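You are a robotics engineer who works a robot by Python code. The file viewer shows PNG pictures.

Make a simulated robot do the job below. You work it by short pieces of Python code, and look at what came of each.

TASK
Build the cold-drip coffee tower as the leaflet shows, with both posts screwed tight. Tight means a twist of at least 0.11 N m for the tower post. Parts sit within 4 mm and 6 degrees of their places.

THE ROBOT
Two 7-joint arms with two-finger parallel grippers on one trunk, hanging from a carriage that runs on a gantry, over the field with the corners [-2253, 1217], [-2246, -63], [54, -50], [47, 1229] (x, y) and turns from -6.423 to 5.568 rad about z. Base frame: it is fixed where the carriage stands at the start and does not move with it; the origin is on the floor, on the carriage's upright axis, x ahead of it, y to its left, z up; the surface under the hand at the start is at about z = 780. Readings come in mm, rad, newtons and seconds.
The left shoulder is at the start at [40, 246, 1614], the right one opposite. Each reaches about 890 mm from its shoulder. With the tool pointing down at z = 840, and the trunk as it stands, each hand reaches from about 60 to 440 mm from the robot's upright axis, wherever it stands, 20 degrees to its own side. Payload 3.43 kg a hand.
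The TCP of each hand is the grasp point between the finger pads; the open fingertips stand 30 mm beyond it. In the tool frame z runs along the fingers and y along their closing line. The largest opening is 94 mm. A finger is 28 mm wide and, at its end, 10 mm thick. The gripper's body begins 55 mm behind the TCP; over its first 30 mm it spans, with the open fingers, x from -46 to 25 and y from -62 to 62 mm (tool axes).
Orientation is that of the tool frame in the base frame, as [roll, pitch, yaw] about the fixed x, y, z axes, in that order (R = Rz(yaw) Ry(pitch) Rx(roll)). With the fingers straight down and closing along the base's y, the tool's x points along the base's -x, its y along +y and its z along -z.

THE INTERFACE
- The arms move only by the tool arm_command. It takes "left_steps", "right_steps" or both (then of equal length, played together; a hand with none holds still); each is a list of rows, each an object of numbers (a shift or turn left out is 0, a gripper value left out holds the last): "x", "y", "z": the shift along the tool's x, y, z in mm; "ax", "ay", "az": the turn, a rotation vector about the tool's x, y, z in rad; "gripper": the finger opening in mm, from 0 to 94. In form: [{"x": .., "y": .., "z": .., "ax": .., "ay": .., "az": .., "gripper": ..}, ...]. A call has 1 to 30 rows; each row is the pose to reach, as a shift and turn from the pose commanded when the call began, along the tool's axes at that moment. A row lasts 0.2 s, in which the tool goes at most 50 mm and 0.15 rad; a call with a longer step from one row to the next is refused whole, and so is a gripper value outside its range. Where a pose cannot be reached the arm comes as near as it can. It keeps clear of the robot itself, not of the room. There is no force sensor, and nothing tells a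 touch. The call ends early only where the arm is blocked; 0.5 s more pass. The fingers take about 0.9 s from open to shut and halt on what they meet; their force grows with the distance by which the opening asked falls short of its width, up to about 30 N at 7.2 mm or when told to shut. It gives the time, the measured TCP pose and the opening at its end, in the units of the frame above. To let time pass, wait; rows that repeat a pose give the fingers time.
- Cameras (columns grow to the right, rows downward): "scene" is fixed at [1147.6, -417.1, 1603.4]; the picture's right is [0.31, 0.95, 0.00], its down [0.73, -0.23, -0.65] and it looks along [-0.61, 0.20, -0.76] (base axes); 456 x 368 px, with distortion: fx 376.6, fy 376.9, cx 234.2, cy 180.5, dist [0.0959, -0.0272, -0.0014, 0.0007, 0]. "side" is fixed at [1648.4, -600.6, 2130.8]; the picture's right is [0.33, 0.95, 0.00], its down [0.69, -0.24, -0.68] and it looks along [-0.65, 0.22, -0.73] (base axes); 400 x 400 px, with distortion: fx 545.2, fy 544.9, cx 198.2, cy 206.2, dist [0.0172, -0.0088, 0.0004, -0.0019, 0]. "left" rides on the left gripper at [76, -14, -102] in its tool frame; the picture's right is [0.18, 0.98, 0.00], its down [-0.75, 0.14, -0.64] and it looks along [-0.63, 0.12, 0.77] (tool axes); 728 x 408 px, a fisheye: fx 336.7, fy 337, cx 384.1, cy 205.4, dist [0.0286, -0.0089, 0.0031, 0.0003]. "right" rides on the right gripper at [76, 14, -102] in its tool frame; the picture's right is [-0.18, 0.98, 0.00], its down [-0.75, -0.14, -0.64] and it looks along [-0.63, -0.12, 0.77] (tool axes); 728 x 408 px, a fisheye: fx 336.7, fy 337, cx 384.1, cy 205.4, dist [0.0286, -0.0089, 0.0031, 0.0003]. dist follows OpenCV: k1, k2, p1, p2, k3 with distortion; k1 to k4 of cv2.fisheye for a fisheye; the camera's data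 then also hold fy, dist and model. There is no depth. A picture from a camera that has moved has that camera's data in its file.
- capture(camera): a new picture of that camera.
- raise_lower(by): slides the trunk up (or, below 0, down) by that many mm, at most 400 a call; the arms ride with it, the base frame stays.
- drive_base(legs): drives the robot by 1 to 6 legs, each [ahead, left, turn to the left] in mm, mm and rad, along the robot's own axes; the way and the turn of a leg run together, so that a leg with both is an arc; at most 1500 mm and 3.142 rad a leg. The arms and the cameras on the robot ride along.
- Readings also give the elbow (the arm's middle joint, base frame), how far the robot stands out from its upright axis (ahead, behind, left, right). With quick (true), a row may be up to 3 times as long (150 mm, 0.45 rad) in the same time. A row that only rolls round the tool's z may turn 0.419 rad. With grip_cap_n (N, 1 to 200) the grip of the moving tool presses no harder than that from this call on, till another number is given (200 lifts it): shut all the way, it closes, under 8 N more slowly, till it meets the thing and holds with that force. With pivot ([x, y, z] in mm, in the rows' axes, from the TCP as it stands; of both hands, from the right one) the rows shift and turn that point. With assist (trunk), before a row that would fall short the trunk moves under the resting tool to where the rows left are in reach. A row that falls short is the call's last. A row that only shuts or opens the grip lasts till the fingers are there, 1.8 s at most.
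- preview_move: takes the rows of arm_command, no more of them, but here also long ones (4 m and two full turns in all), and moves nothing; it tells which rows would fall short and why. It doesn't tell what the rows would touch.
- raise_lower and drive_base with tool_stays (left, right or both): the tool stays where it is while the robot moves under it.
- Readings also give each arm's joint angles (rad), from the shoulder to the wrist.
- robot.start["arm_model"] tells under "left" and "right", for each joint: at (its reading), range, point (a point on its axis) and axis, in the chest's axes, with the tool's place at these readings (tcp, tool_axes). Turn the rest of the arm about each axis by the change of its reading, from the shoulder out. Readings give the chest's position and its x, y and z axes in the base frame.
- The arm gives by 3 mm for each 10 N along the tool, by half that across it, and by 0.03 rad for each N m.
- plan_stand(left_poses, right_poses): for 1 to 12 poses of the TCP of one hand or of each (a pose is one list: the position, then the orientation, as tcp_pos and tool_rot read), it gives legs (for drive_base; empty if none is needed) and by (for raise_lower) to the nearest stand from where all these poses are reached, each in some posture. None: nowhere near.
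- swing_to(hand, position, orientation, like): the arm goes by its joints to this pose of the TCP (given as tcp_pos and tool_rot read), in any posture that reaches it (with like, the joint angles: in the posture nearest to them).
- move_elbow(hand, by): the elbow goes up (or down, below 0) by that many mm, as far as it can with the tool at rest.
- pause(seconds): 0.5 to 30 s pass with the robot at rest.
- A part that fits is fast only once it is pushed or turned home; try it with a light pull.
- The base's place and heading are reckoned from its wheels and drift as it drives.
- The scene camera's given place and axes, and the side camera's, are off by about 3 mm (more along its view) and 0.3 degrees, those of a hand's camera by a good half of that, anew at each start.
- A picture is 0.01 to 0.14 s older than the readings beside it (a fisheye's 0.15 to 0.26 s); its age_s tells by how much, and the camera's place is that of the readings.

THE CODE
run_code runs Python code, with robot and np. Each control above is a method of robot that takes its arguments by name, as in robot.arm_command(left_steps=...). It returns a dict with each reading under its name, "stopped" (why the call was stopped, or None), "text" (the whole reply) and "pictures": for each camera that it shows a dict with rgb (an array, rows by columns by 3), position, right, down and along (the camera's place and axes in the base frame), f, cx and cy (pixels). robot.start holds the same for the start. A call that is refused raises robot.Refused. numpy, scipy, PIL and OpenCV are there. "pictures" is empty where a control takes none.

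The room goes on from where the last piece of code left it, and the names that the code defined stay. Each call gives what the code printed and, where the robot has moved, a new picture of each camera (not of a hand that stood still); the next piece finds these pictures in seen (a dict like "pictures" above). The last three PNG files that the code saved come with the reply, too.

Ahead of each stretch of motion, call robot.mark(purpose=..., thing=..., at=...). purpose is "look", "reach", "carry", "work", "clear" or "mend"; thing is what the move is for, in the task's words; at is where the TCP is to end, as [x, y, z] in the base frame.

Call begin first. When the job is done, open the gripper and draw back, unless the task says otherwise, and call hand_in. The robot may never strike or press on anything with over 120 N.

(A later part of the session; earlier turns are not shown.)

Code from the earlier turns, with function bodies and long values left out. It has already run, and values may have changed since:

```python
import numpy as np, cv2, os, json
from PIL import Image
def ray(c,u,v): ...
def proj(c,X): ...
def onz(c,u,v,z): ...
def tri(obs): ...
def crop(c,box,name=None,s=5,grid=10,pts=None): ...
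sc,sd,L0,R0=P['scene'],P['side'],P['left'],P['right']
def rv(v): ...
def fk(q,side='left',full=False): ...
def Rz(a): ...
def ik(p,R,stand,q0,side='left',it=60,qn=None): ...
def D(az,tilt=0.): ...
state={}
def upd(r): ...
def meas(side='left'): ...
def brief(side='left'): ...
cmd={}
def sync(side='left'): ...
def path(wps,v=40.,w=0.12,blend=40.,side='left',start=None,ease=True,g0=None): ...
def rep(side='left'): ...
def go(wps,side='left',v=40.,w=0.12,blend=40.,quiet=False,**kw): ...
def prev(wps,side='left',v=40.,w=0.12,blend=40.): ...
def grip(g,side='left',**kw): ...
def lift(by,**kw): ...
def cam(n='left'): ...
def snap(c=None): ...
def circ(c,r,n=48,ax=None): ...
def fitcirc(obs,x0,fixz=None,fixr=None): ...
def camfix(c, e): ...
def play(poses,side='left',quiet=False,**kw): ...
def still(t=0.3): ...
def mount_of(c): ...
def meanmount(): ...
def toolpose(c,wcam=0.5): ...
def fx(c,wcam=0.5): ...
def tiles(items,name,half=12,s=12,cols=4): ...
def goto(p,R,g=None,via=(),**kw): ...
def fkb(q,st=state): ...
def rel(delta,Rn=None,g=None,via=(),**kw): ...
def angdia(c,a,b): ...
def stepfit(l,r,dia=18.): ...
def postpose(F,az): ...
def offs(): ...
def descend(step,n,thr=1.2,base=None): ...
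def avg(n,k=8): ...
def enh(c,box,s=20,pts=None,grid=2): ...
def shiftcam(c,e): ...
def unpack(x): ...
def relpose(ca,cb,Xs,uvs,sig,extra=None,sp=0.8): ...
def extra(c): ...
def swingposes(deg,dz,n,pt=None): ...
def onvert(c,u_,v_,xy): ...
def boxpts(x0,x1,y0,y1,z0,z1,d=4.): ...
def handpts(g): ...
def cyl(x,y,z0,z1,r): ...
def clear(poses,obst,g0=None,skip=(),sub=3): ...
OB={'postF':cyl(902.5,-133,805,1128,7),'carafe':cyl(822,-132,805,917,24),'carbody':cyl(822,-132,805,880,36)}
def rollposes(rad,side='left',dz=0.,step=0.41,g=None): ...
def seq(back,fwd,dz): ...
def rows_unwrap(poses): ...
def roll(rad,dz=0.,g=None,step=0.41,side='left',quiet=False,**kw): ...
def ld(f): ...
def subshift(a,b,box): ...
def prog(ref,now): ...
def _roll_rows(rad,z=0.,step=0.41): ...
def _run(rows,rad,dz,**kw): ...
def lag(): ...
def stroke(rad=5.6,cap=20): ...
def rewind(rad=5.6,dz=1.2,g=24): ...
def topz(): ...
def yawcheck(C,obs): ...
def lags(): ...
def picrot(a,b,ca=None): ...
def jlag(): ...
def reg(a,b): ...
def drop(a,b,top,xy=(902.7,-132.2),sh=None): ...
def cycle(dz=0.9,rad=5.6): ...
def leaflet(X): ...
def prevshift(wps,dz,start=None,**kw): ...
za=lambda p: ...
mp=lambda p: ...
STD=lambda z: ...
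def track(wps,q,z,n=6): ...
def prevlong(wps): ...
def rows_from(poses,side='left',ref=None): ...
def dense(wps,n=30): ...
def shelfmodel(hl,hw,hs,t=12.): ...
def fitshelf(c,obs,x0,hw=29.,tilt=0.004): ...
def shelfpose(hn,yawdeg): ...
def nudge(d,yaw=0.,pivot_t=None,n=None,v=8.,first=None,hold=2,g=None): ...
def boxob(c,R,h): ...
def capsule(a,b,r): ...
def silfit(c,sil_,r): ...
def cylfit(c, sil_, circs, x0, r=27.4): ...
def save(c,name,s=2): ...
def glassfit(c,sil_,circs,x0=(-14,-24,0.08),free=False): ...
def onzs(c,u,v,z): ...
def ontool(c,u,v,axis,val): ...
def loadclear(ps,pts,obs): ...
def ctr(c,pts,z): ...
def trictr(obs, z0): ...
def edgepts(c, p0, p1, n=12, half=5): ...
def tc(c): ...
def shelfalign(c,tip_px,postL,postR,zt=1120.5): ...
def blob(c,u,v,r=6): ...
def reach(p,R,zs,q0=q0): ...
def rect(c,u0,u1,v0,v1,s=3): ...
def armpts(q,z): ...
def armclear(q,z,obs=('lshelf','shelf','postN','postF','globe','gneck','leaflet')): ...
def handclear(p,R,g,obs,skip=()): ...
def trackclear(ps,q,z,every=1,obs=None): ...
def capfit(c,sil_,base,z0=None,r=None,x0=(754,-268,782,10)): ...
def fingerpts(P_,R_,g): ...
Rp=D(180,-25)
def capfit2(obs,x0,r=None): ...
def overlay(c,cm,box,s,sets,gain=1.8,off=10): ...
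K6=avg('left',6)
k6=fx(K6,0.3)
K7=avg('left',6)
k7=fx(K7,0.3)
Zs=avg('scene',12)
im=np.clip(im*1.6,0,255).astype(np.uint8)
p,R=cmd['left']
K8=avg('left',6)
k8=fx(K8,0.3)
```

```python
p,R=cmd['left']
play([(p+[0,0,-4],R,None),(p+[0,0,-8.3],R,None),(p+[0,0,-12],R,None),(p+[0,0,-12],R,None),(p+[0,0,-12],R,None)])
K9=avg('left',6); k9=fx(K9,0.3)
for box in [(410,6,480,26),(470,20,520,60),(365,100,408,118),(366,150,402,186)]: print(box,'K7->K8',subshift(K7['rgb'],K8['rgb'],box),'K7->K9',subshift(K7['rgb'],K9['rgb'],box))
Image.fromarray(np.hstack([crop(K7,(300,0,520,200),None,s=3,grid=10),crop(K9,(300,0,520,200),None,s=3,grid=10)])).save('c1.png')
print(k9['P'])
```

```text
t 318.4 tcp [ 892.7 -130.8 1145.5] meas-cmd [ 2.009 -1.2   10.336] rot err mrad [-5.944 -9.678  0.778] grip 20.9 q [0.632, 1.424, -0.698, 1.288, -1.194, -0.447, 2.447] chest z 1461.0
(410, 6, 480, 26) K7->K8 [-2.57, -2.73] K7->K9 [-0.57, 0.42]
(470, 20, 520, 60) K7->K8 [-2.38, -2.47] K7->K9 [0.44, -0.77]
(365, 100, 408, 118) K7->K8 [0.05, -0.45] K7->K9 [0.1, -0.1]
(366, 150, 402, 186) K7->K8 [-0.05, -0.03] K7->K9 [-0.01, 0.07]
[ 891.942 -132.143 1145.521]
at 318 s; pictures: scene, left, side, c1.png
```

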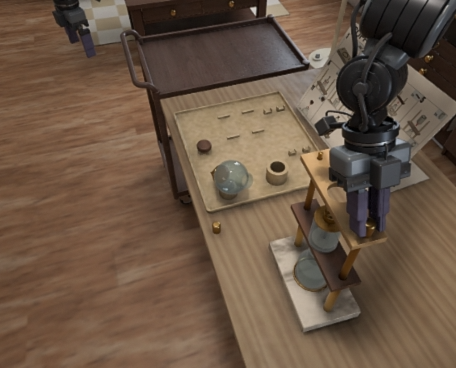

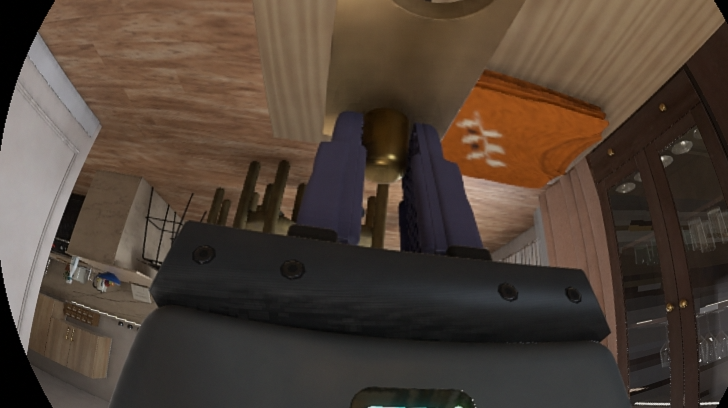

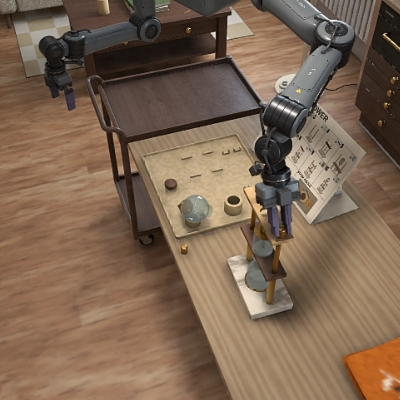

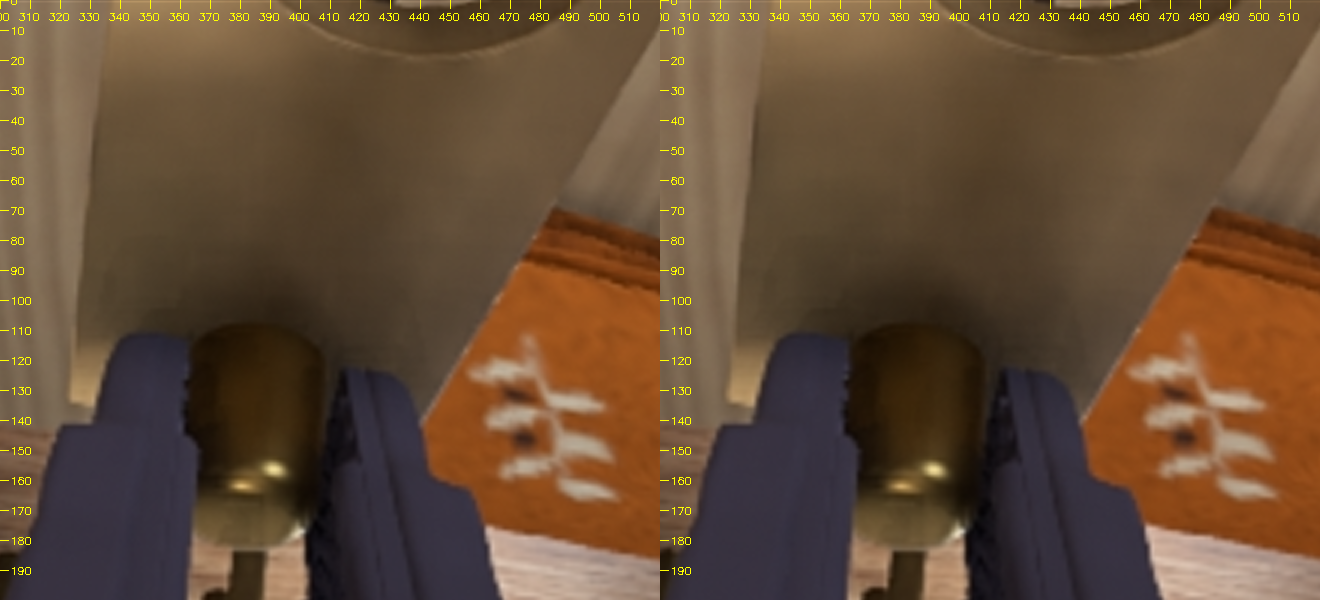

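```python
OB['capF']=cyl(904,-131.5,1105,1132,11)
p,R=cmd['left']
Rc1=D(196,-25); capT=np.array([6.7,0,39.2])
cap1=np.array([625.7,-298.2,780.3]); P1=cap1-Rc1@capT; print(P1)
pr=p+[1,-0.5,9.5]
w=[(pr+[0,0,38],R,34),([850,-225,1175],D(184,-25),36),([660,-305,1000],D(194,-25),36),([P1[0]-1,P1[1],890],Rc1,36),([P1[0]-1,P1[1],852],Rc1,36)]
ps=path(w,v=45,blend=22,start=(pr,R)); ps=ps+[ps[-1]]*2
clear(ps+[(P1,Rc1,36)],OB,g0=34); q=trackclear(ps+[(P1,Rc1,36)],np.array(state['left_joint angles']),state['chest position'][2])
print(robot.preview_move(left_steps=rows_from(ps+[(P1,Rc1,36)]))['text'])
tipN=np.array([742.5,-126.3,1120.5]); PhN=tipN+[0,0,9]-Rp@capT
w2=[(P1+[0,0,60],Rc1),([650,-270,1050],D(190,-25)),([PhN[0]-10,-190,1185],Rp),([PhN[0],PhN[1],1185],Rp),(PhN-[0,0,25],Rp)]
for z in (1461,1520,1578): print(z); track(w2,q,z)
```

```text
[ 615.612 -301.093  818.659]
{('fing', 'table'): (1.6, 17), ('body', 'globe'): (2.2, 17), ('fing', 'lshelf'): (3.8, 0), ('fing', 'capF'): (4.3, 0), ('fing', 'postF'): (7.6, 0), ('fing', 'trayrim'): (19.2, 17)}
end q [ 0.37  0.53 -0.66  1.01 -0.54 -1.12  2.41] err 0.0 {'fore': (106, 'globe', 17), 'wrist': (64, 'globe', 17), 'w2': (26, 'globe', 17)}
left hand would fall short: row 8, 9, 10, 11, 12 (row 8: joint 5, 7 at its end (1 is at the shoulder); short by 42.0 mm and 0.035 rad; another posture of the arm reaches the last pose; with assist the robot looks for a place from which the rows are in reach)
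1461
[ 616. -301.  879.] [0.15, 0.44, -0.3, 1.32, -0.18, -1.38, 1.86] 0.0 0.0 [ 445.817    9.108 1159.123]
[ 650 -270 1050] [0.03, 0.39, 0.09, 1.82, -0.13, -1.74, 1.37] 0.0 0.0 [ 426.849   40.361 1150.302]
[ 722. -190. 1185.] [0.11, 0.34, 0.5, 2.03, -0.05, -1.93, 0.68] 0.0 0.0 [ 428.998   18.693 1150.738]
[ 732. -126. 1185.] [0.03, 0.3, 0.66, 2.09, 0.04, -1.91, 0.46] 0.0 0.0 [ 410.744   40.362 1143.667]
[ 732. -126. 1143.] [-0.04, 0.27, 0.64, 2.05, 0.09, -1.8, 0.46] 0.0 0.0 [ 392.866   55.842 1138.646]
1520
[ 616. -301.  879.] [0.22, 0.4, -0.41, 1.07, -0.07, -1.21, 1.82] 0.0 0.0 [ 440.257  -16.705 1217.501]
[ 650 -270 1050] [0.0, 0.42, 0.01, 1.69, -0.1, -1.59, 1.43] 0.0 0.0 [ 429.415   49.396 1211.117]
[ 722. -190. 1185.] [0.03, 0.28, 0.51, 1.96, -0.13, -1.77, 0.78] 0.0 0.0 [ 404.569   33.959 1200.071]
[ 732. -126. 1185.] [-0.04, 0.23, 0.67, 2.03, -0.03, -1.75, 0.53] 0.0 0.0 [ 381.013   50.954 1193.61 ]
[ 732. -126. 1143.] [-0.1, 0.22, 0.63, 1.96, 0.04, -1.64, 0.52] 0.0 0.0 [ 369.475   65.173 1192.148]
1578
[ 616. -301.  879.] [0.34, 0.31, -0.49, 0.72, 0.0, -1.0, 1.79] 0.0 0.0 [ 427.032  -64.42  1279.088]
[ 650 -270 1050] [0.01, 0.44, -0.08, 1.54, -0.04, -1.44, 1.46] 0.0 0.0 [ 432.378   47.616 1270.324]
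[ 722. -190. 1185.] [-0.03, 0.27, 0.5, 1.86, -0.25, -1.62, 0.93] 0.0 0.0 [ 393.022   50.396 1255.171]
[ 732. -126. 1185.] [-0.08, 0.18, 0.7, 1.93, -0.25, -1.59, 0.73] 0.0 0.0 [ 362.197   58.929 1247.699]
[ 732. -126. 1143.] [-0.14, 0.21, 0.65, 1.85, -0.24, -1.48, 0.8] 0.0 0.0 [ 360.936   77.12  1249.964]
at 318 s; pictures: scene, side
```

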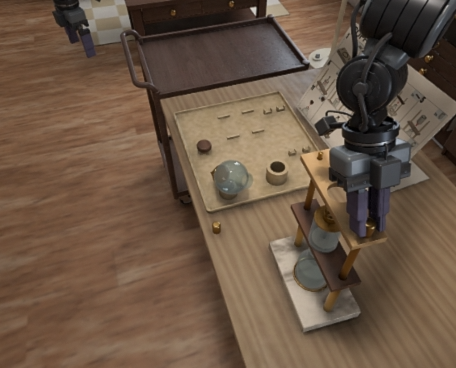

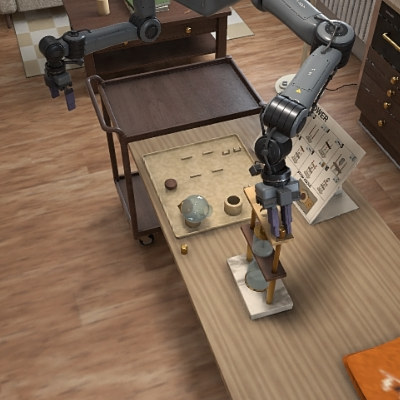

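```python
Rc1=D(55,0); P1=np.array([625.7,-298.2,817.0])
w=[(pr+[0,0,38],R,34),([850,-225,1170],D(160,-20),36),([670,-300,985],D(75,-3),36),([P1[0],P1[1],890],Rc1,36),([P1[0],P1[1],850],Rc1,36)]
ps=path(w,v=45,w=0.135,blend=20,start=(pr,R)); ps=ps+[ps[-1]]*2
clear(ps+[(P1,Rc1,36)],OB,g0=34); q=trackclear(ps+[(P1,Rc1,36)],np.array(state['left_joint angles']),state['chest position'][2])
print(len(ps),robot.preview_move(left_steps=rows_from([(pr,R,None)]+ps+[(P1,Rc1,36)]))['text'])
Rp=D(145,0)
w2=[(P1+[0,0,115],Rc1),([660,-265,1100],D(100)),([735,-170,1185],D(140)),([742,-126,1185],Rp),([742,-126,1141],Rp)]
track(w2,q,1576)
```

```text
{('fing', 'table'): (3.0, 22), ('fing', 'lshelf'): (4.1, 0), ('fing', 'capF'): (4.3, 0), ('fing', 'postF'): (7.6, 0), ('fing', 'trayrim'): (12.9, 22), ('cam', 'lshelf'): (21.1, 12)}
end q [ 0.76  0.65 -1.32  0.74 -0.92 -0.2   0.48] err 0.0 {'fore': (95, 'lshelf', 19), 'wrist': (85, 'gneck', 22), 'w2': (49, 'gneck', 22)}
22 every row is in reach
[ 626. -298.  932.] [0.75, 0.65, -1.27, 0.74, -0.93, -0.23, 0.45] 0.0 0.0 [ 537.319  -88.037 1370.601]
[ 660 -265 1100] [1.03, 1.08, -1.45, 1.37, -1.17, -0.17, 1.56] 0.0 0.0 [ 615.011   -8.72  1482.196]
[ 735 -170 1185] [1.16, 1.38, -1.47, 1.48, -1.26, -0.05, 2.1] 0.0 0.0 [ 623.437   76.443 1540.998]
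[ 742 -126 1185] [1.02, 1.48, -1.36, 1.53, -1.23, -0.03, 2.14] 0.0 0.0 [ 616.914  110.495 1550.031]
[ 742 -126 1141] [0.86, 1.43, -1.3, 1.46, -1.13, -0.05, 2.11] 0.0 0.0 [ 617.786   98.951 1531.152]
at 318 s; pictures: scene, side
```

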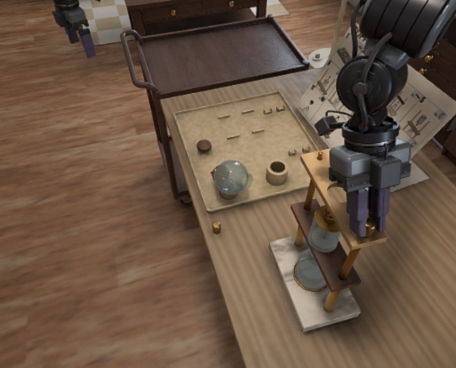

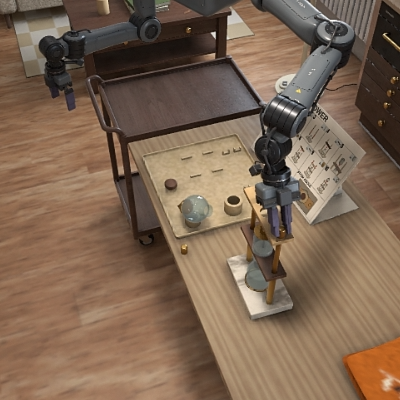

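```python
w=[(pr+[0,0,38],R,34),([840,-245,1180],D(155,-20),36),([670,-320,1020],D(75,-3),36),([P1[0],P1[1]-2,895],Rc1,36),([P1[0],P1[1]-1,850],Rc1,36)]
ps=path(w,v=45,w=0.135,blend=20,start=(pr,R)); ps=ps+[ps[-1]]*2
OB2={k:v for k,v in OB.items() if k not in('table','capF','postF')}
clear(ps[3:],OB2,g0=34)
t=robot.preview_move(left_steps=rows_from([(pr,R,None)]+ps))['text']; print(t); assert 'every row' in t
robot.mark(purpose='clear',thing='brass cap',at=[892,-130,1183])
play([(p+[0.5,0,5],R,None),(pr,R,None),(pr,R,34),(pr,R,34)])
assert state['left_gripper_width']>30
robot.mark(purpose='reach',thing='second brass cap',at=P1.tolist())
play(ps)
M1=avg('left',6); m1=fx(M1,0.3); Zs=avg('scene',12)
crop(M1,(325,60,445,180),'c1.png',s=8,grid=10,pts=proj(m1,np.r_[circ([625.7,-298.2,780.3],10.8,24),circ([625.7,-298.2,806],7,24)])); crop(Zs,(290,130,400,270),'c2.png',s=8,grid=10); save(M1,'z0.png',2)
print(m1['P'])
```

```text
{('fing', 'lshelf'): (10.3, 0), ('fing', 'trayrim'): (27.3, 19), ('body', 'gneck'): (36.7, 17), ('fing', 'globe'): (40.0, 19), ('body', 'globe'): (41.1, 17), ('cam', 'lshelf'): (45.8, 10)}
every row is in reach
t 319.7 tcp [ 893.1 -132.9 1144.8] meas-cmd [ 1.409 -2.8    0.136] rot err mrad [-5.947 -7.681  1.784] grip 34.1 q [0.639, 1.419, -0.695, 1.276, -1.199, -0.449, 2.438] chest z 1460.9
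t 324.6 tcp [ 629.5 -301.9  850. ] meas-cmd [ 3.8 -2.7  0. ] rot err mrad [-3.212 -4.578 -1.931] grip 36.2 q [0.756, 0.731, -1.225, 0.892, -1.0, -0.284, 0.503] chest z 1460.4
[ 628.915 -301.059  851.397]
at 325 s; pictures: scene, left, side, c1.png, c2.png, z0.png
```

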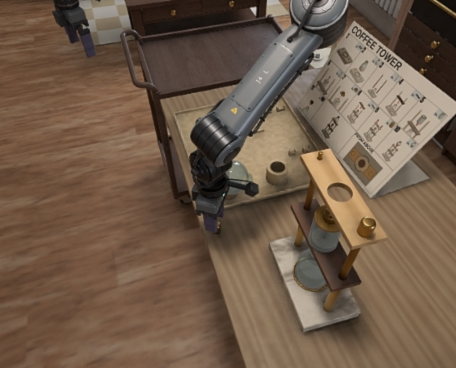

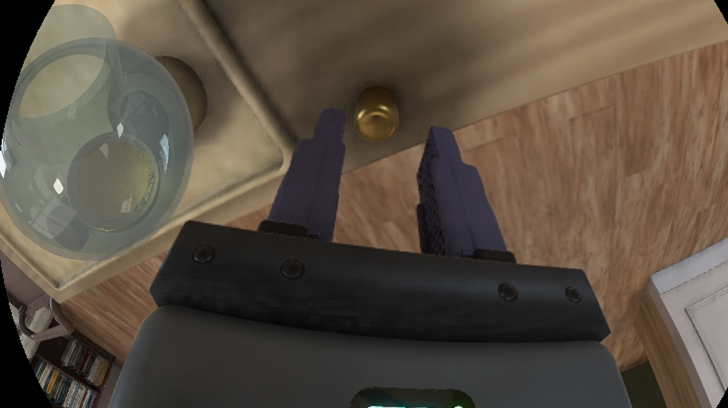

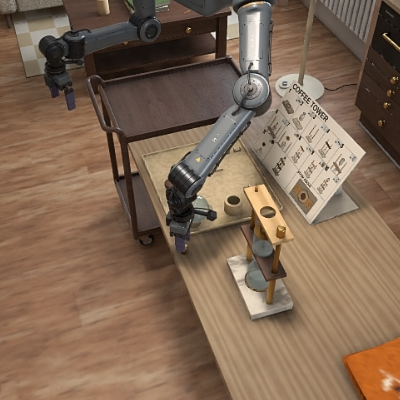

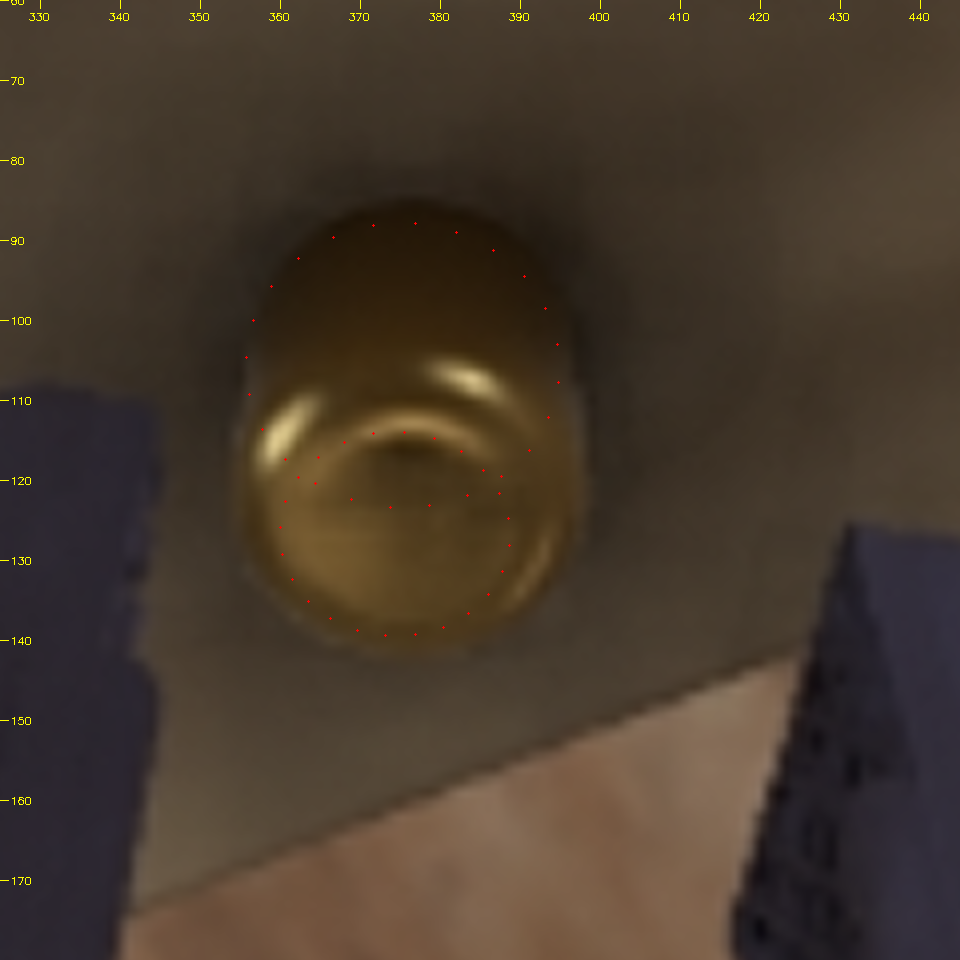

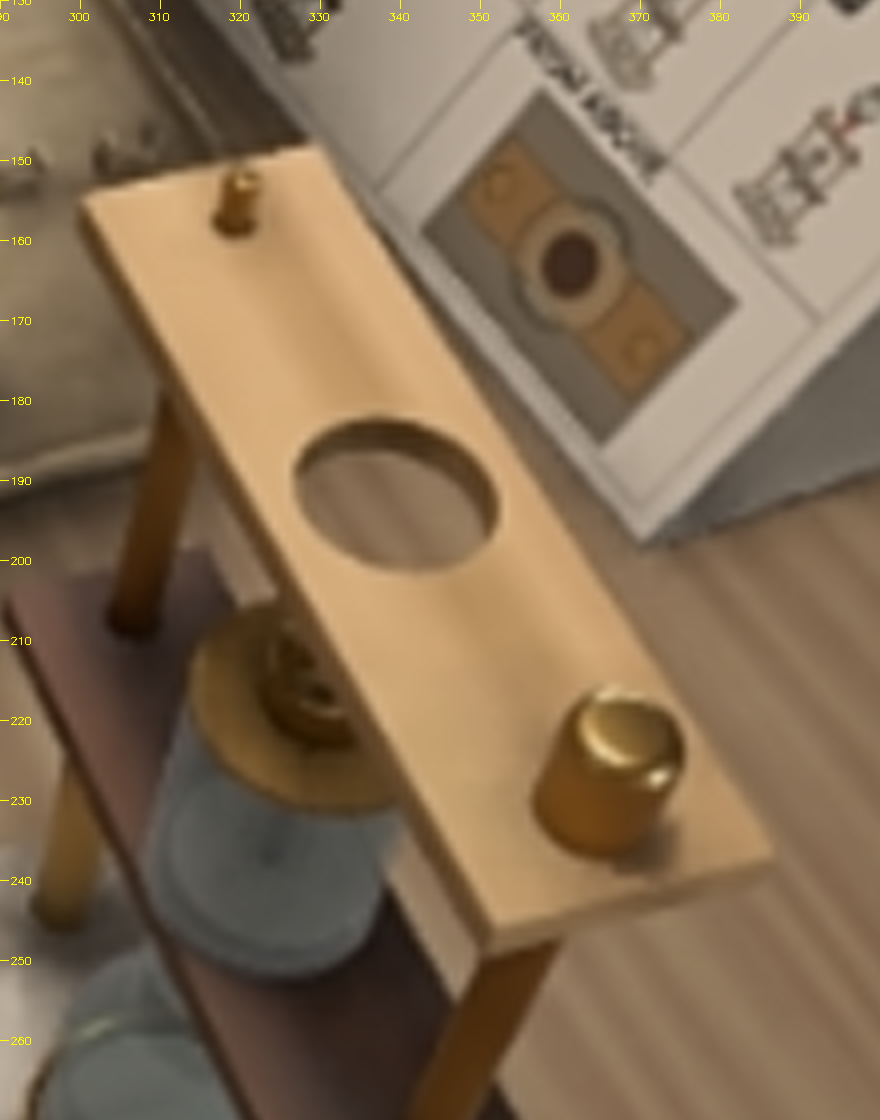

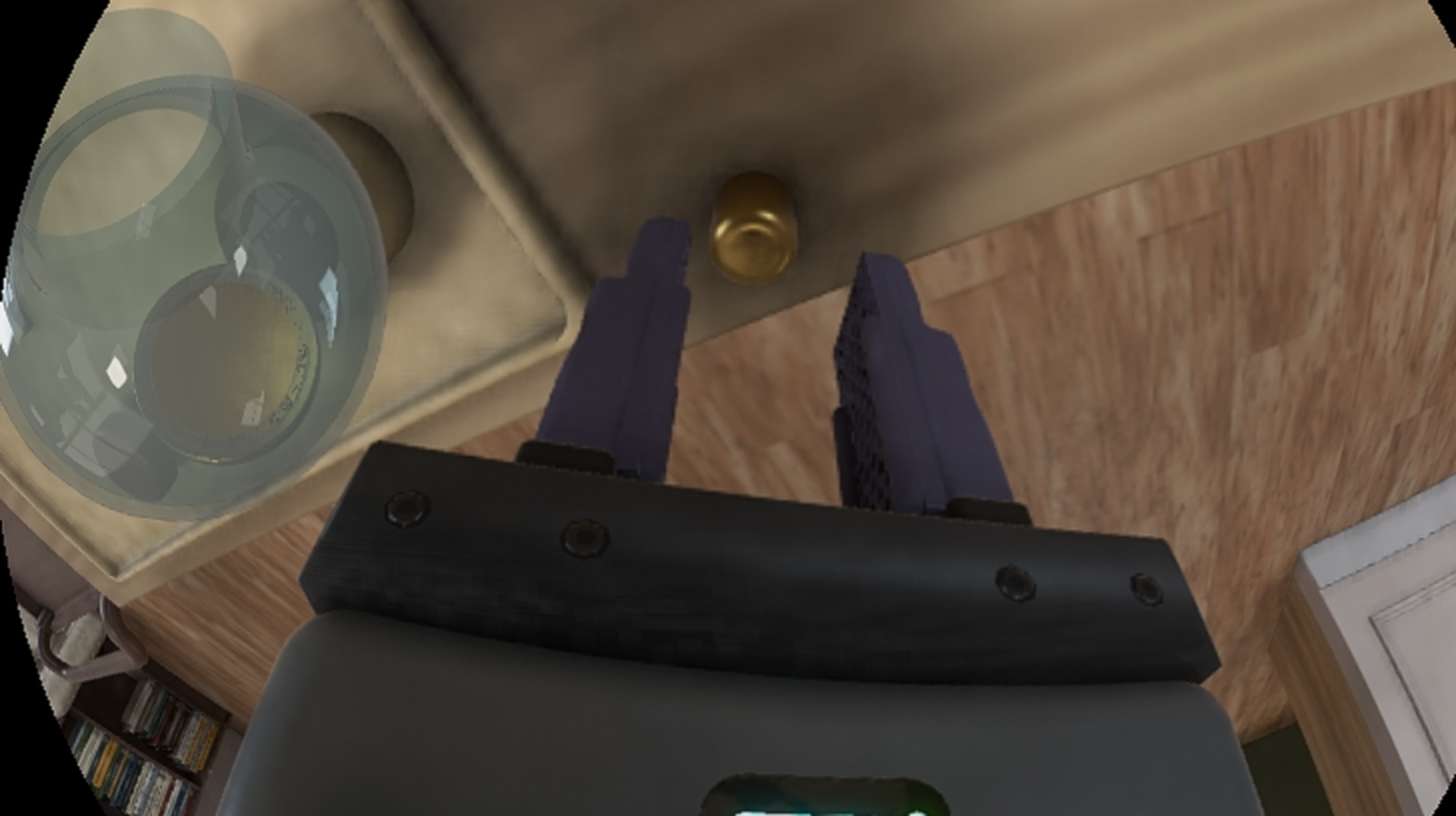

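```python
silm=[(356.3,103),(354.8,120),(396.7,103),(398.3,120)]; basem=[(376.5,85),(364,89.5),(389,89.5)]
for z in (779,781,783): print(capfit(m1,silm,basem,z0=z,x0=(626,-298,781,10.8)))
x,_=capfit(m1,silm,basem,z0=781,x0=(626,-298,781,10.8))
d=np.r_[x[:2]-m1['P'][:2],819-m1['P'][2]]; print(d)
nudge(d,first=-9,v=11,hold=0,g=32)
grip(0)
M2=avg('left',6); m2=fx(M2,0.3)
im=crop(M2,(335,85,440,200),None,s=9,grid=5).astype(float); im=np.clip(im*2.4,0,255).astype(np.uint8); Image.fromarray(im).save('c1.png')
print(m2['P'],m2['R'].T@(x[:3]-m2['P']))
```

```text
(array([ 626.853, -297.762,  779.   ,   10.936]), array([ 0.32, -0.36,  0.04,  0.04,  0.13,  0.01, -0.18]))
(array([ 627.24 , -297.005,  781.   ,   10.811]), array([ 0.31, -0.35,  0.04,  0.04,  0.13,  0.01, -0.18]))
(array([ 627.628, -296.249,  783.   ,   10.685]), array([ 0.31, -0.35,  0.04,  0.04,  0.13,  0.01, -0.18]))
[ -1.675   4.053 -32.397]
t 326.1 tcp [ 627.8 -299.5  816.6] meas-cmd [ 3.775 -4.353 -1.003] rot err mrad [-4.849 -3.429 -1.925] grip 32.1 q [0.74, 0.644, -1.25, 0.723, -0.927, -0.237, 0.424] chest z 1460.4
t 326.8 tcp [ 627.9 -299.6  816.6] meas-cmd [ 3.875 -4.453 -1.003] rot err mrad [-4.849 -3.429 -1.925] grip 20.6 q [0.74, 0.644, -1.25, 0.723, -0.925, -0.237, 0.424] chest z 1460.4
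[ 627.367 -298.433  816.631] [ 1.128 -1.08  35.626]
at 327 s; pictures: scene, left, side, c1.png
```

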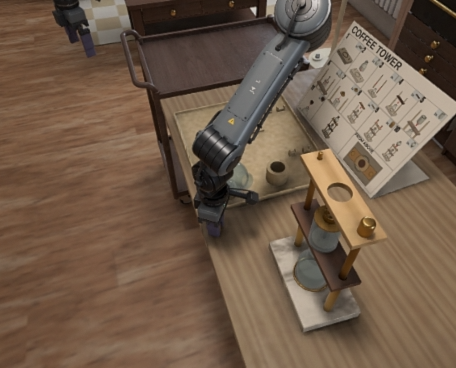

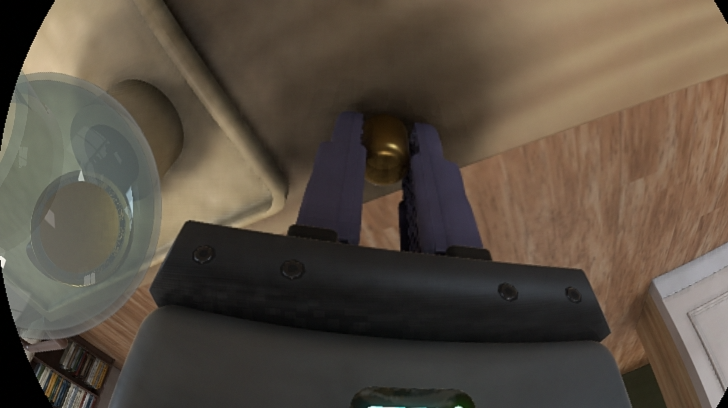

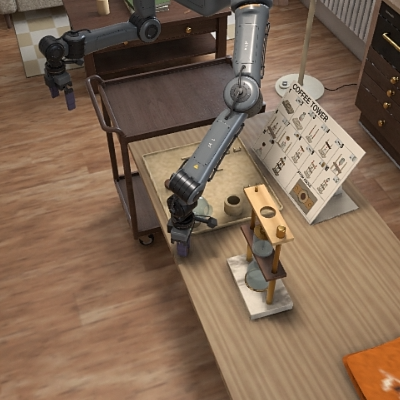

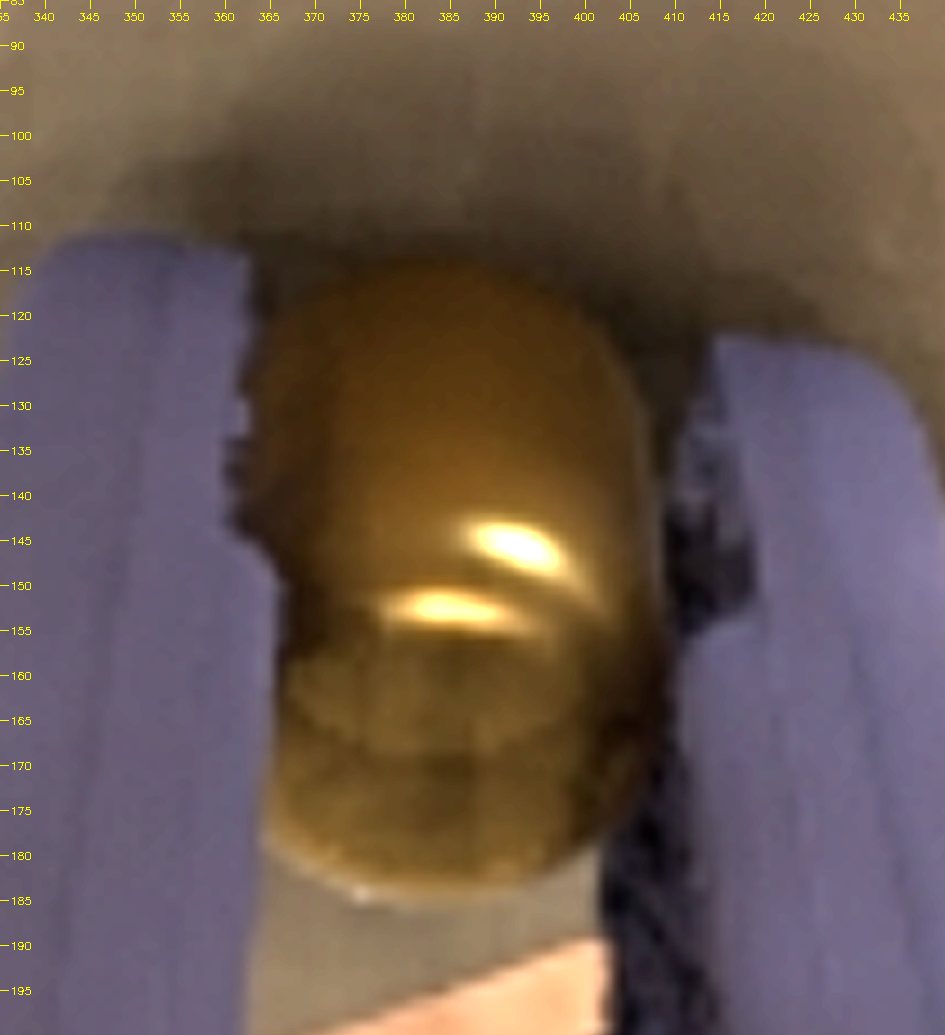

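```python
t2=tc(M2)
for z in (34,35.6,37.5): print(fitcirc([(t2,[(384,113.3),(370,118),(398,118.5),(406.7,130)])],[1,0,z,10.8],fixz=z,fixr=10.8))
capT=np.array([0.8,0,35.8])
robot.mark(purpose='carry',thing='second brass cap',at=[742,-127,1141])
lift(116)
Rp=D(145,0); PhN=np.array([742.3,-126.5,1120.5+16])-Rp@capT; print(PhN)
w=[([660,-265,1100],D(100),None),([728,-180,1190],D(138),None),([PhN[0],PhN[1],1190],Rp,None),(PhN,Rp,None)]
ps=path(w,v=42,w=0.135,blend=20); ps=ps+[ps[-1]]*2
clear(ps,OB); loadclear(ps,circ(capT,11),['lshelf','postN','capF'])
t=robot.preview_move(left_steps=rows_from(ps+[(PhN-[0,0,33],Rp,None)]))['text']; print(t); assert 'every row' in t
```

```text
(array([ 2.832, -0.258, 34.   , 10.8  ]), 0.1678805675604076)
(array([ 2.142, -0.076, 35.6  , 10.8  ]), 0.16112253125198842)
(array([ 1.324,  0.14 , 37.5  , 10.8  ]), 0.16013511667405364)
stopped None []
t 328.8 tcp [ 629.3 -298.6  930.8] meas-cmd [ 5.275 -3.453 -2.803] rot err mrad [-4.849 -3.429 -1.925] grip 20.6 q [0.735, 0.642, -1.236, 0.721, -0.927, -0.244, 0.415] chest z 1577.1
[ 742.955 -126.959 1172.3  ]
{('fing', 'postN'): (20.6, 15), ('fing', 'lshelf'): (35.3, 15), ('cam', 'lshelf'): (57.3, 2), ('fing', 'gneck'): (60.4, 0), ('fing', 'globe'): (62.2, 0), ('cam', 'postN'): (83.2, 3)}
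{'lshelf': (29.5, 13), 'postN': (14.9, 13), 'capF': (139.9, 15)}
every row is in reach
at 329 s; pictures: scene, right, left, side
```

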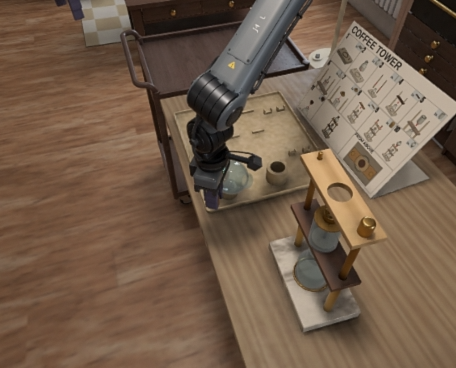

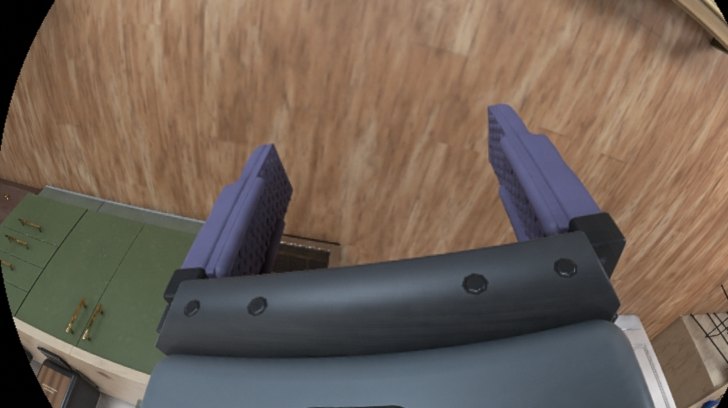

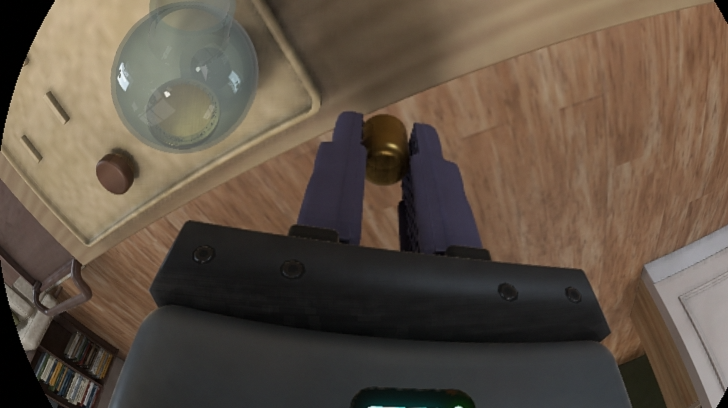

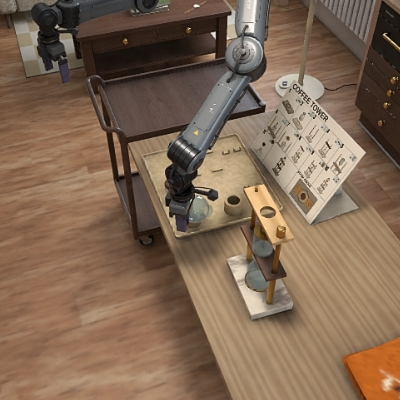

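```python
M3=avg('left',6); m3=fx(M3,0.3)
play(ps)
M4=avg('left',6); m4=fx(M4,0.3); Zs=avg('scene',20)
im=crop(M4,(340,60,430,190),None,s=9,grid=5).astype(float); im=np.clip(im*1.5,0,255).astype(np.uint8); Image.fromarray(im).save('c1.png')
capT=np.array([1.9,0,36.2]); cc=m4['P']+m4['R']@capT
sets=[(fingerpts(m4['P'],m4['R'],20.6),(255,0,0),3),(np.r_[circ(cc,10.8,30),circ(cc+[0,0,23],10.8,30)],(0,255,0),2),(circ([743.4,-126.5,1105.5],4.9,16),(255,255,0),2)]
Image.fromarray(overlay(Zs,sc,(303,125,343,165),28,sets,1.6,15)).save('c2.png')
print(m4['P'],cc)
```

```text
t 332.1 tcp [ 746.6 -128.6 1170.1] meas-cmd [ 3.645 -1.641 -2.2  ] rot err mrad [-3.353 -3.756  0.271] grip 20.6 q [0.595, 1.436, -0.908, 1.475, -1.248, -0.082, 2.091] chest z 1575.1
[ 745.505 -126.883 1171.879] [ 743.992 -126.01  1135.672]
at 332 s; pictures: scene, left, side, c1.png, c2.png
```

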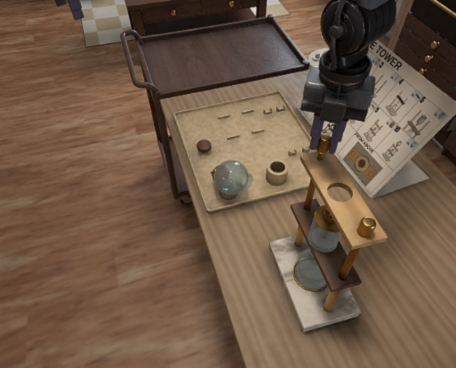

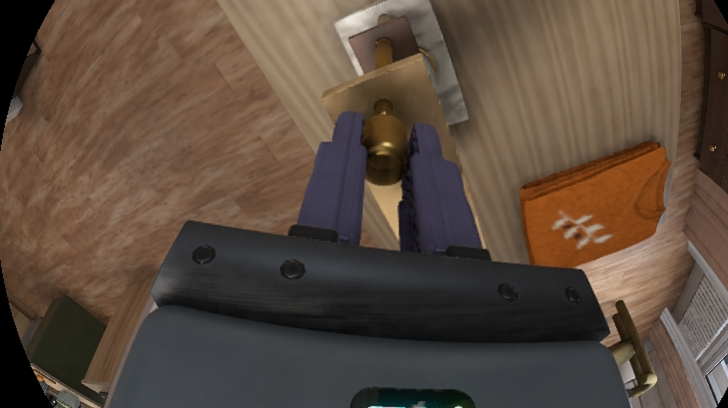

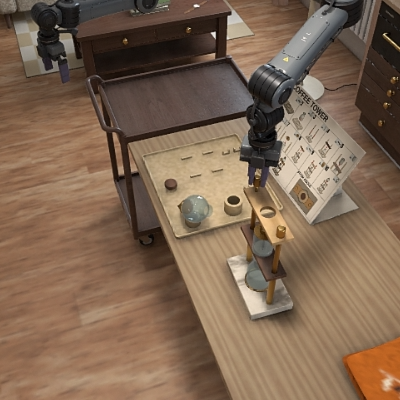

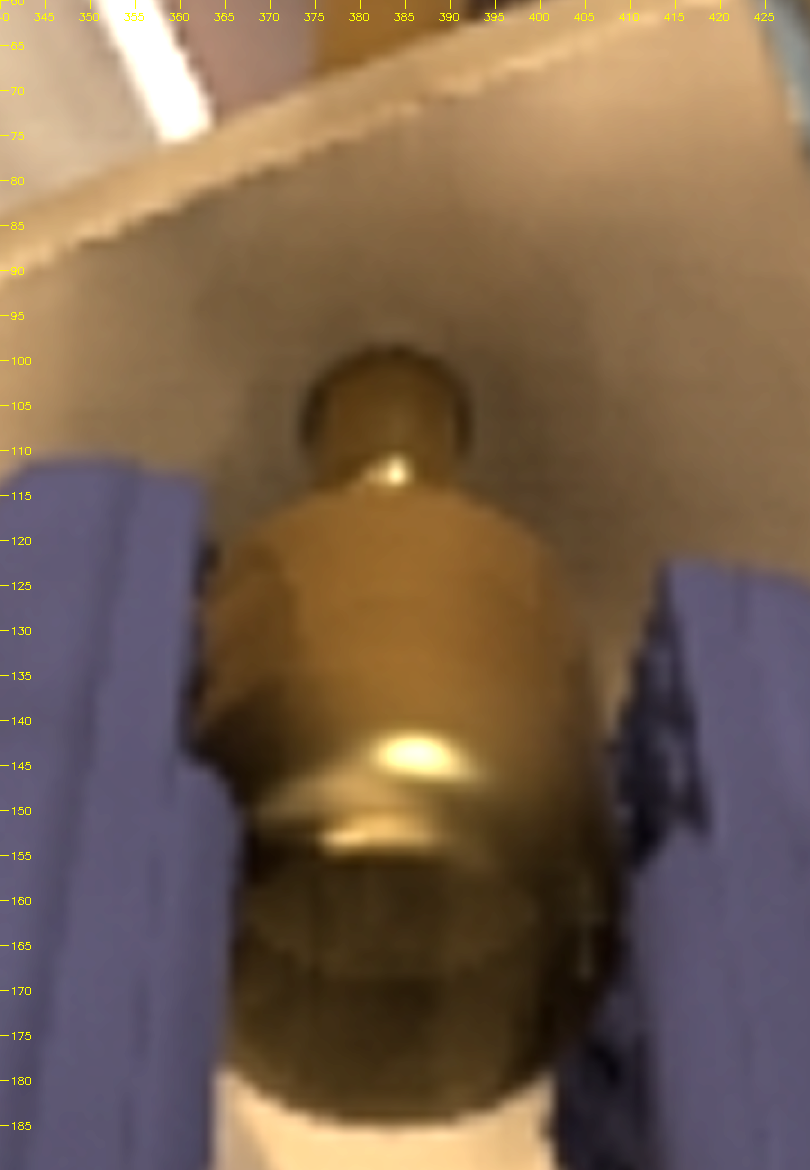

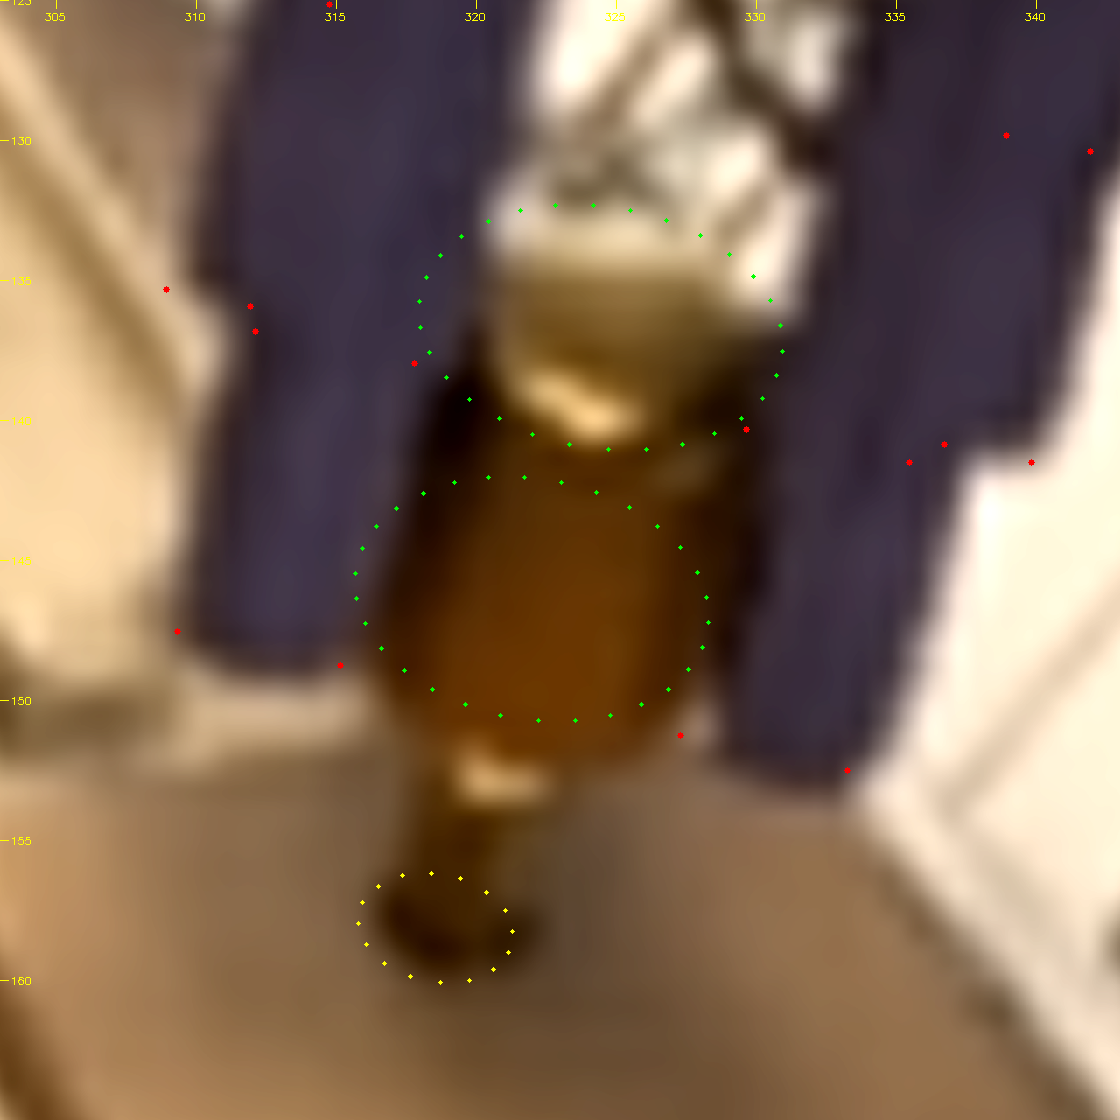

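```python
uc=proj(m4,cc); us=proj(sc,cc)+[0.7,1.8]
Cb=tri([(m4,*uc),(sc,*us)]); Hh=tri([(m4,383,107),(sc,319.2,158)]); Tt=tri([(m4,383,118.5),(sc,320.3,152)])
print(Cb,Hh,Tt)
print(fitcirc([(m4,[(383,98.2),(373.5,107),(392.5,107),(376,101),(390,101)])],[743,-126,1106,4.9],fixz=1105.5,fixr=4.9))
```

```text
(array([ 745.747, -125.93 , 1133.035]), [0.8, 0.8]) (array([ 743.206, -125.729, 1105.513]), [0.5, 0.5]) (array([ 742.799, -125.839, 1120.5  ]), [0.1, 0.1])
(array([ 742.666, -126.047, 1105.5  ,    4.9  ]), 0.13705555014834236)
at 332 s; pictures: none, as the robot has not moved
```

```python
b=offs()[2]
nudge([-2.5,0.2,-16],first=-5,v=4.5)
M5=avg('left',6); m5=fx(M5,0.3); Zs=avg('scene',12)
im=crop(M5,(340,60,430,190),None,s=7,grid=5).astype(float); im=np.clip(im*1.5,0,255).astype(np.uint8); Image.fromarray(im).save('c1.png')
Image.fromarray(overlay(Zs,sc,(303,130,343,170),20,[(circ([743.2,-125.8,1105.5],10.8,30),(0,255,0),2)],1.6,15)).save('c2.png')
print(m5['P'],m5['P']-m4['P'],subshift(M4['rgb'],M5['rgb'],(368,148,400,186)))
```

```text
t 333.8 tcp [ 743.2 -128.4 1155.5] meas-cmd [ 2.745 -1.641 -0.8  ] rot err mrad [-2.382 -4.436  0.274] grip 20.6 q [0.574, 1.421, -0.92, 1.463, -1.215, -0.093, 2.089] chest z 1575.1
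[ 743.006 -127.381 1155.686] [ -2.498  -0.498 -16.194] [-0.23, 0.14]
at 334 s; pictures: scene, left, side, c1.png, c2.png
```

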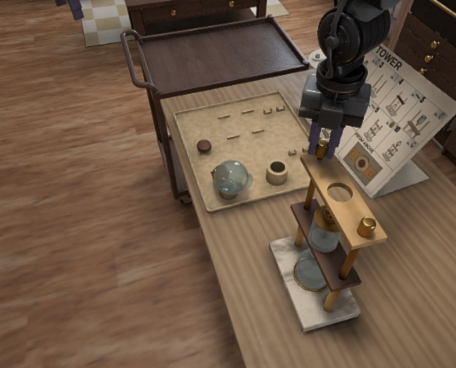

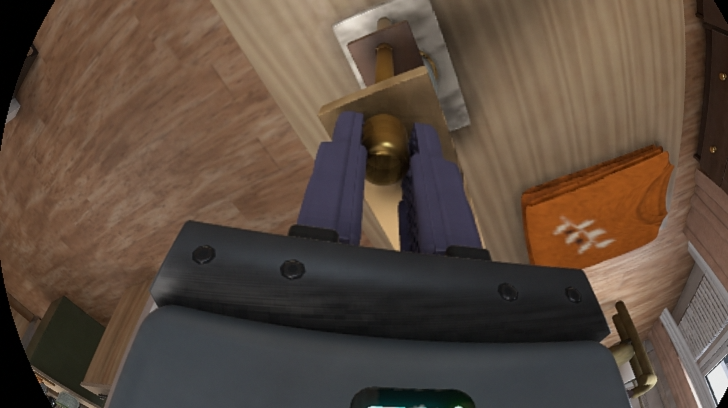

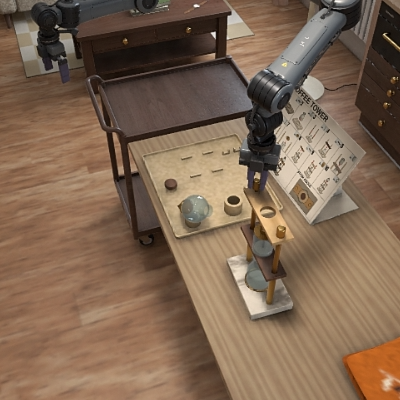

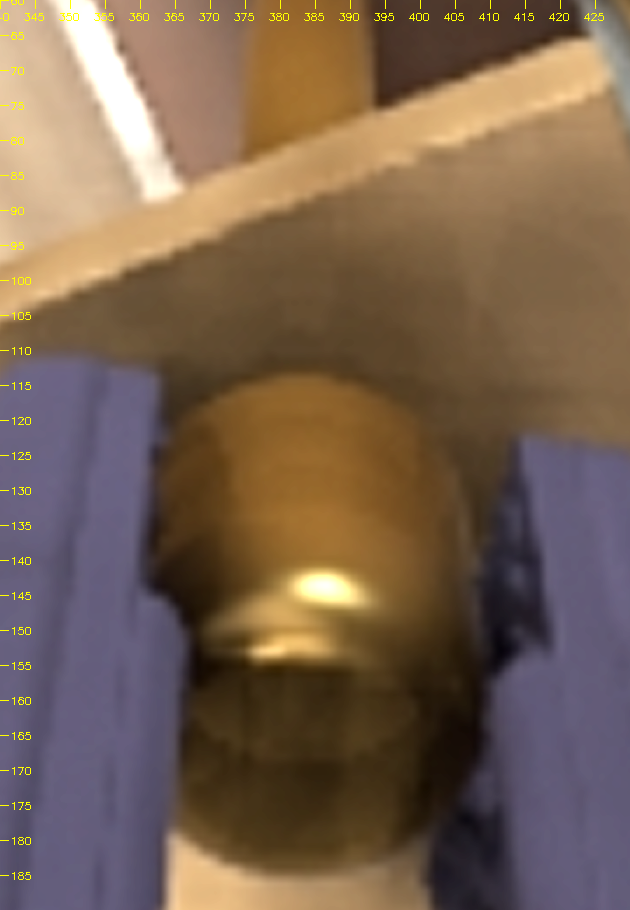

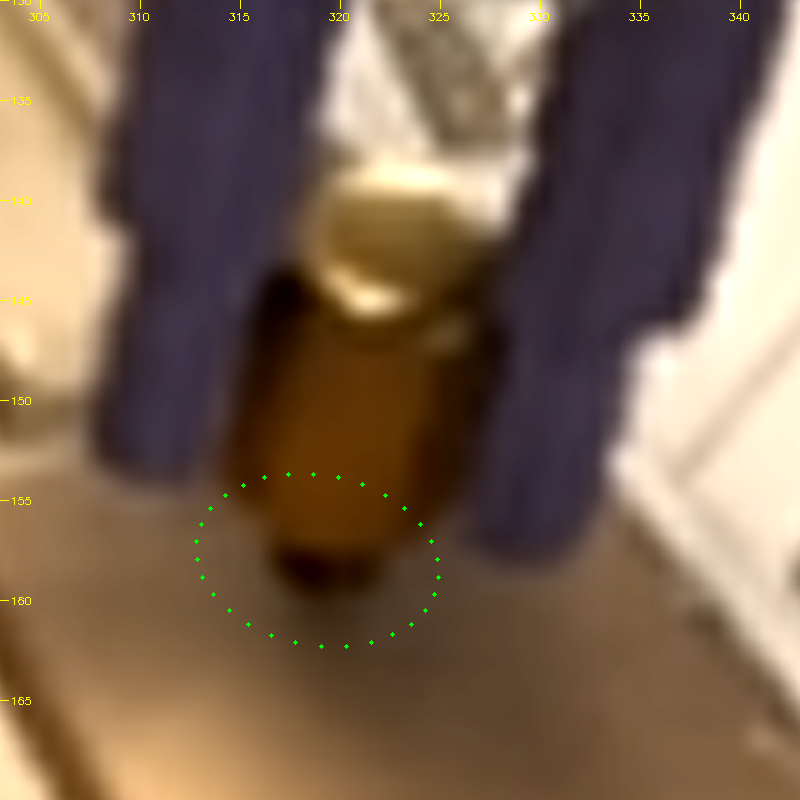

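```python
robot.mark(purpose='work',thing='second brass cap',at=[743,-127,1143])
nudge([0,0,-9],v=4,hold=0)
print(descend(2.5,6,thr=5.0,base=-1.2))
M6=avg('left',6); m6=fx(M6,0.3); Zs=avg('scene',12)
Image.fromarray(overlay(Zs,sc,(303,130,343,170),20,[(circ([743.2,-125.8,1105.5],10.8,30),(0,255,0),2)],1.6,15)).save('c2.png')
print(m6['P'],m6['P']-m4['P'],subshift(M4['rgb'],M6['rgb'],(368,148,400,186)))
```

```text
t 334.9 tcp [ 742.8 -128.2 1146.7] meas-cmd [ 2.345 -1.441 -0.6  ] rot err mrad [ 0.158 -2.552  0.274] grip 20.6 q [0.567, 1.403, -0.925, 1.442, -1.203, -0.098, 2.075] chest z 1575.1
z 1144.2 off [ 2.545 -1.441 -0.6  ] rot [-2.779 -2.937  0.271]
z 1144.1 off [ 2.745 -1.641  1.8  ] rot [-1.632 -1.299  1.272]
z 1144.1 off [ 2.845 -1.741  4.3  ] rot [-1.632 -1.299  1.272]
True
[ 742.837 -127.426 1144.894] [ -2.668  -0.542 -26.985] [-0.42, 0.11]
at 336 s; pictures: scene, left, side, c2.png
```

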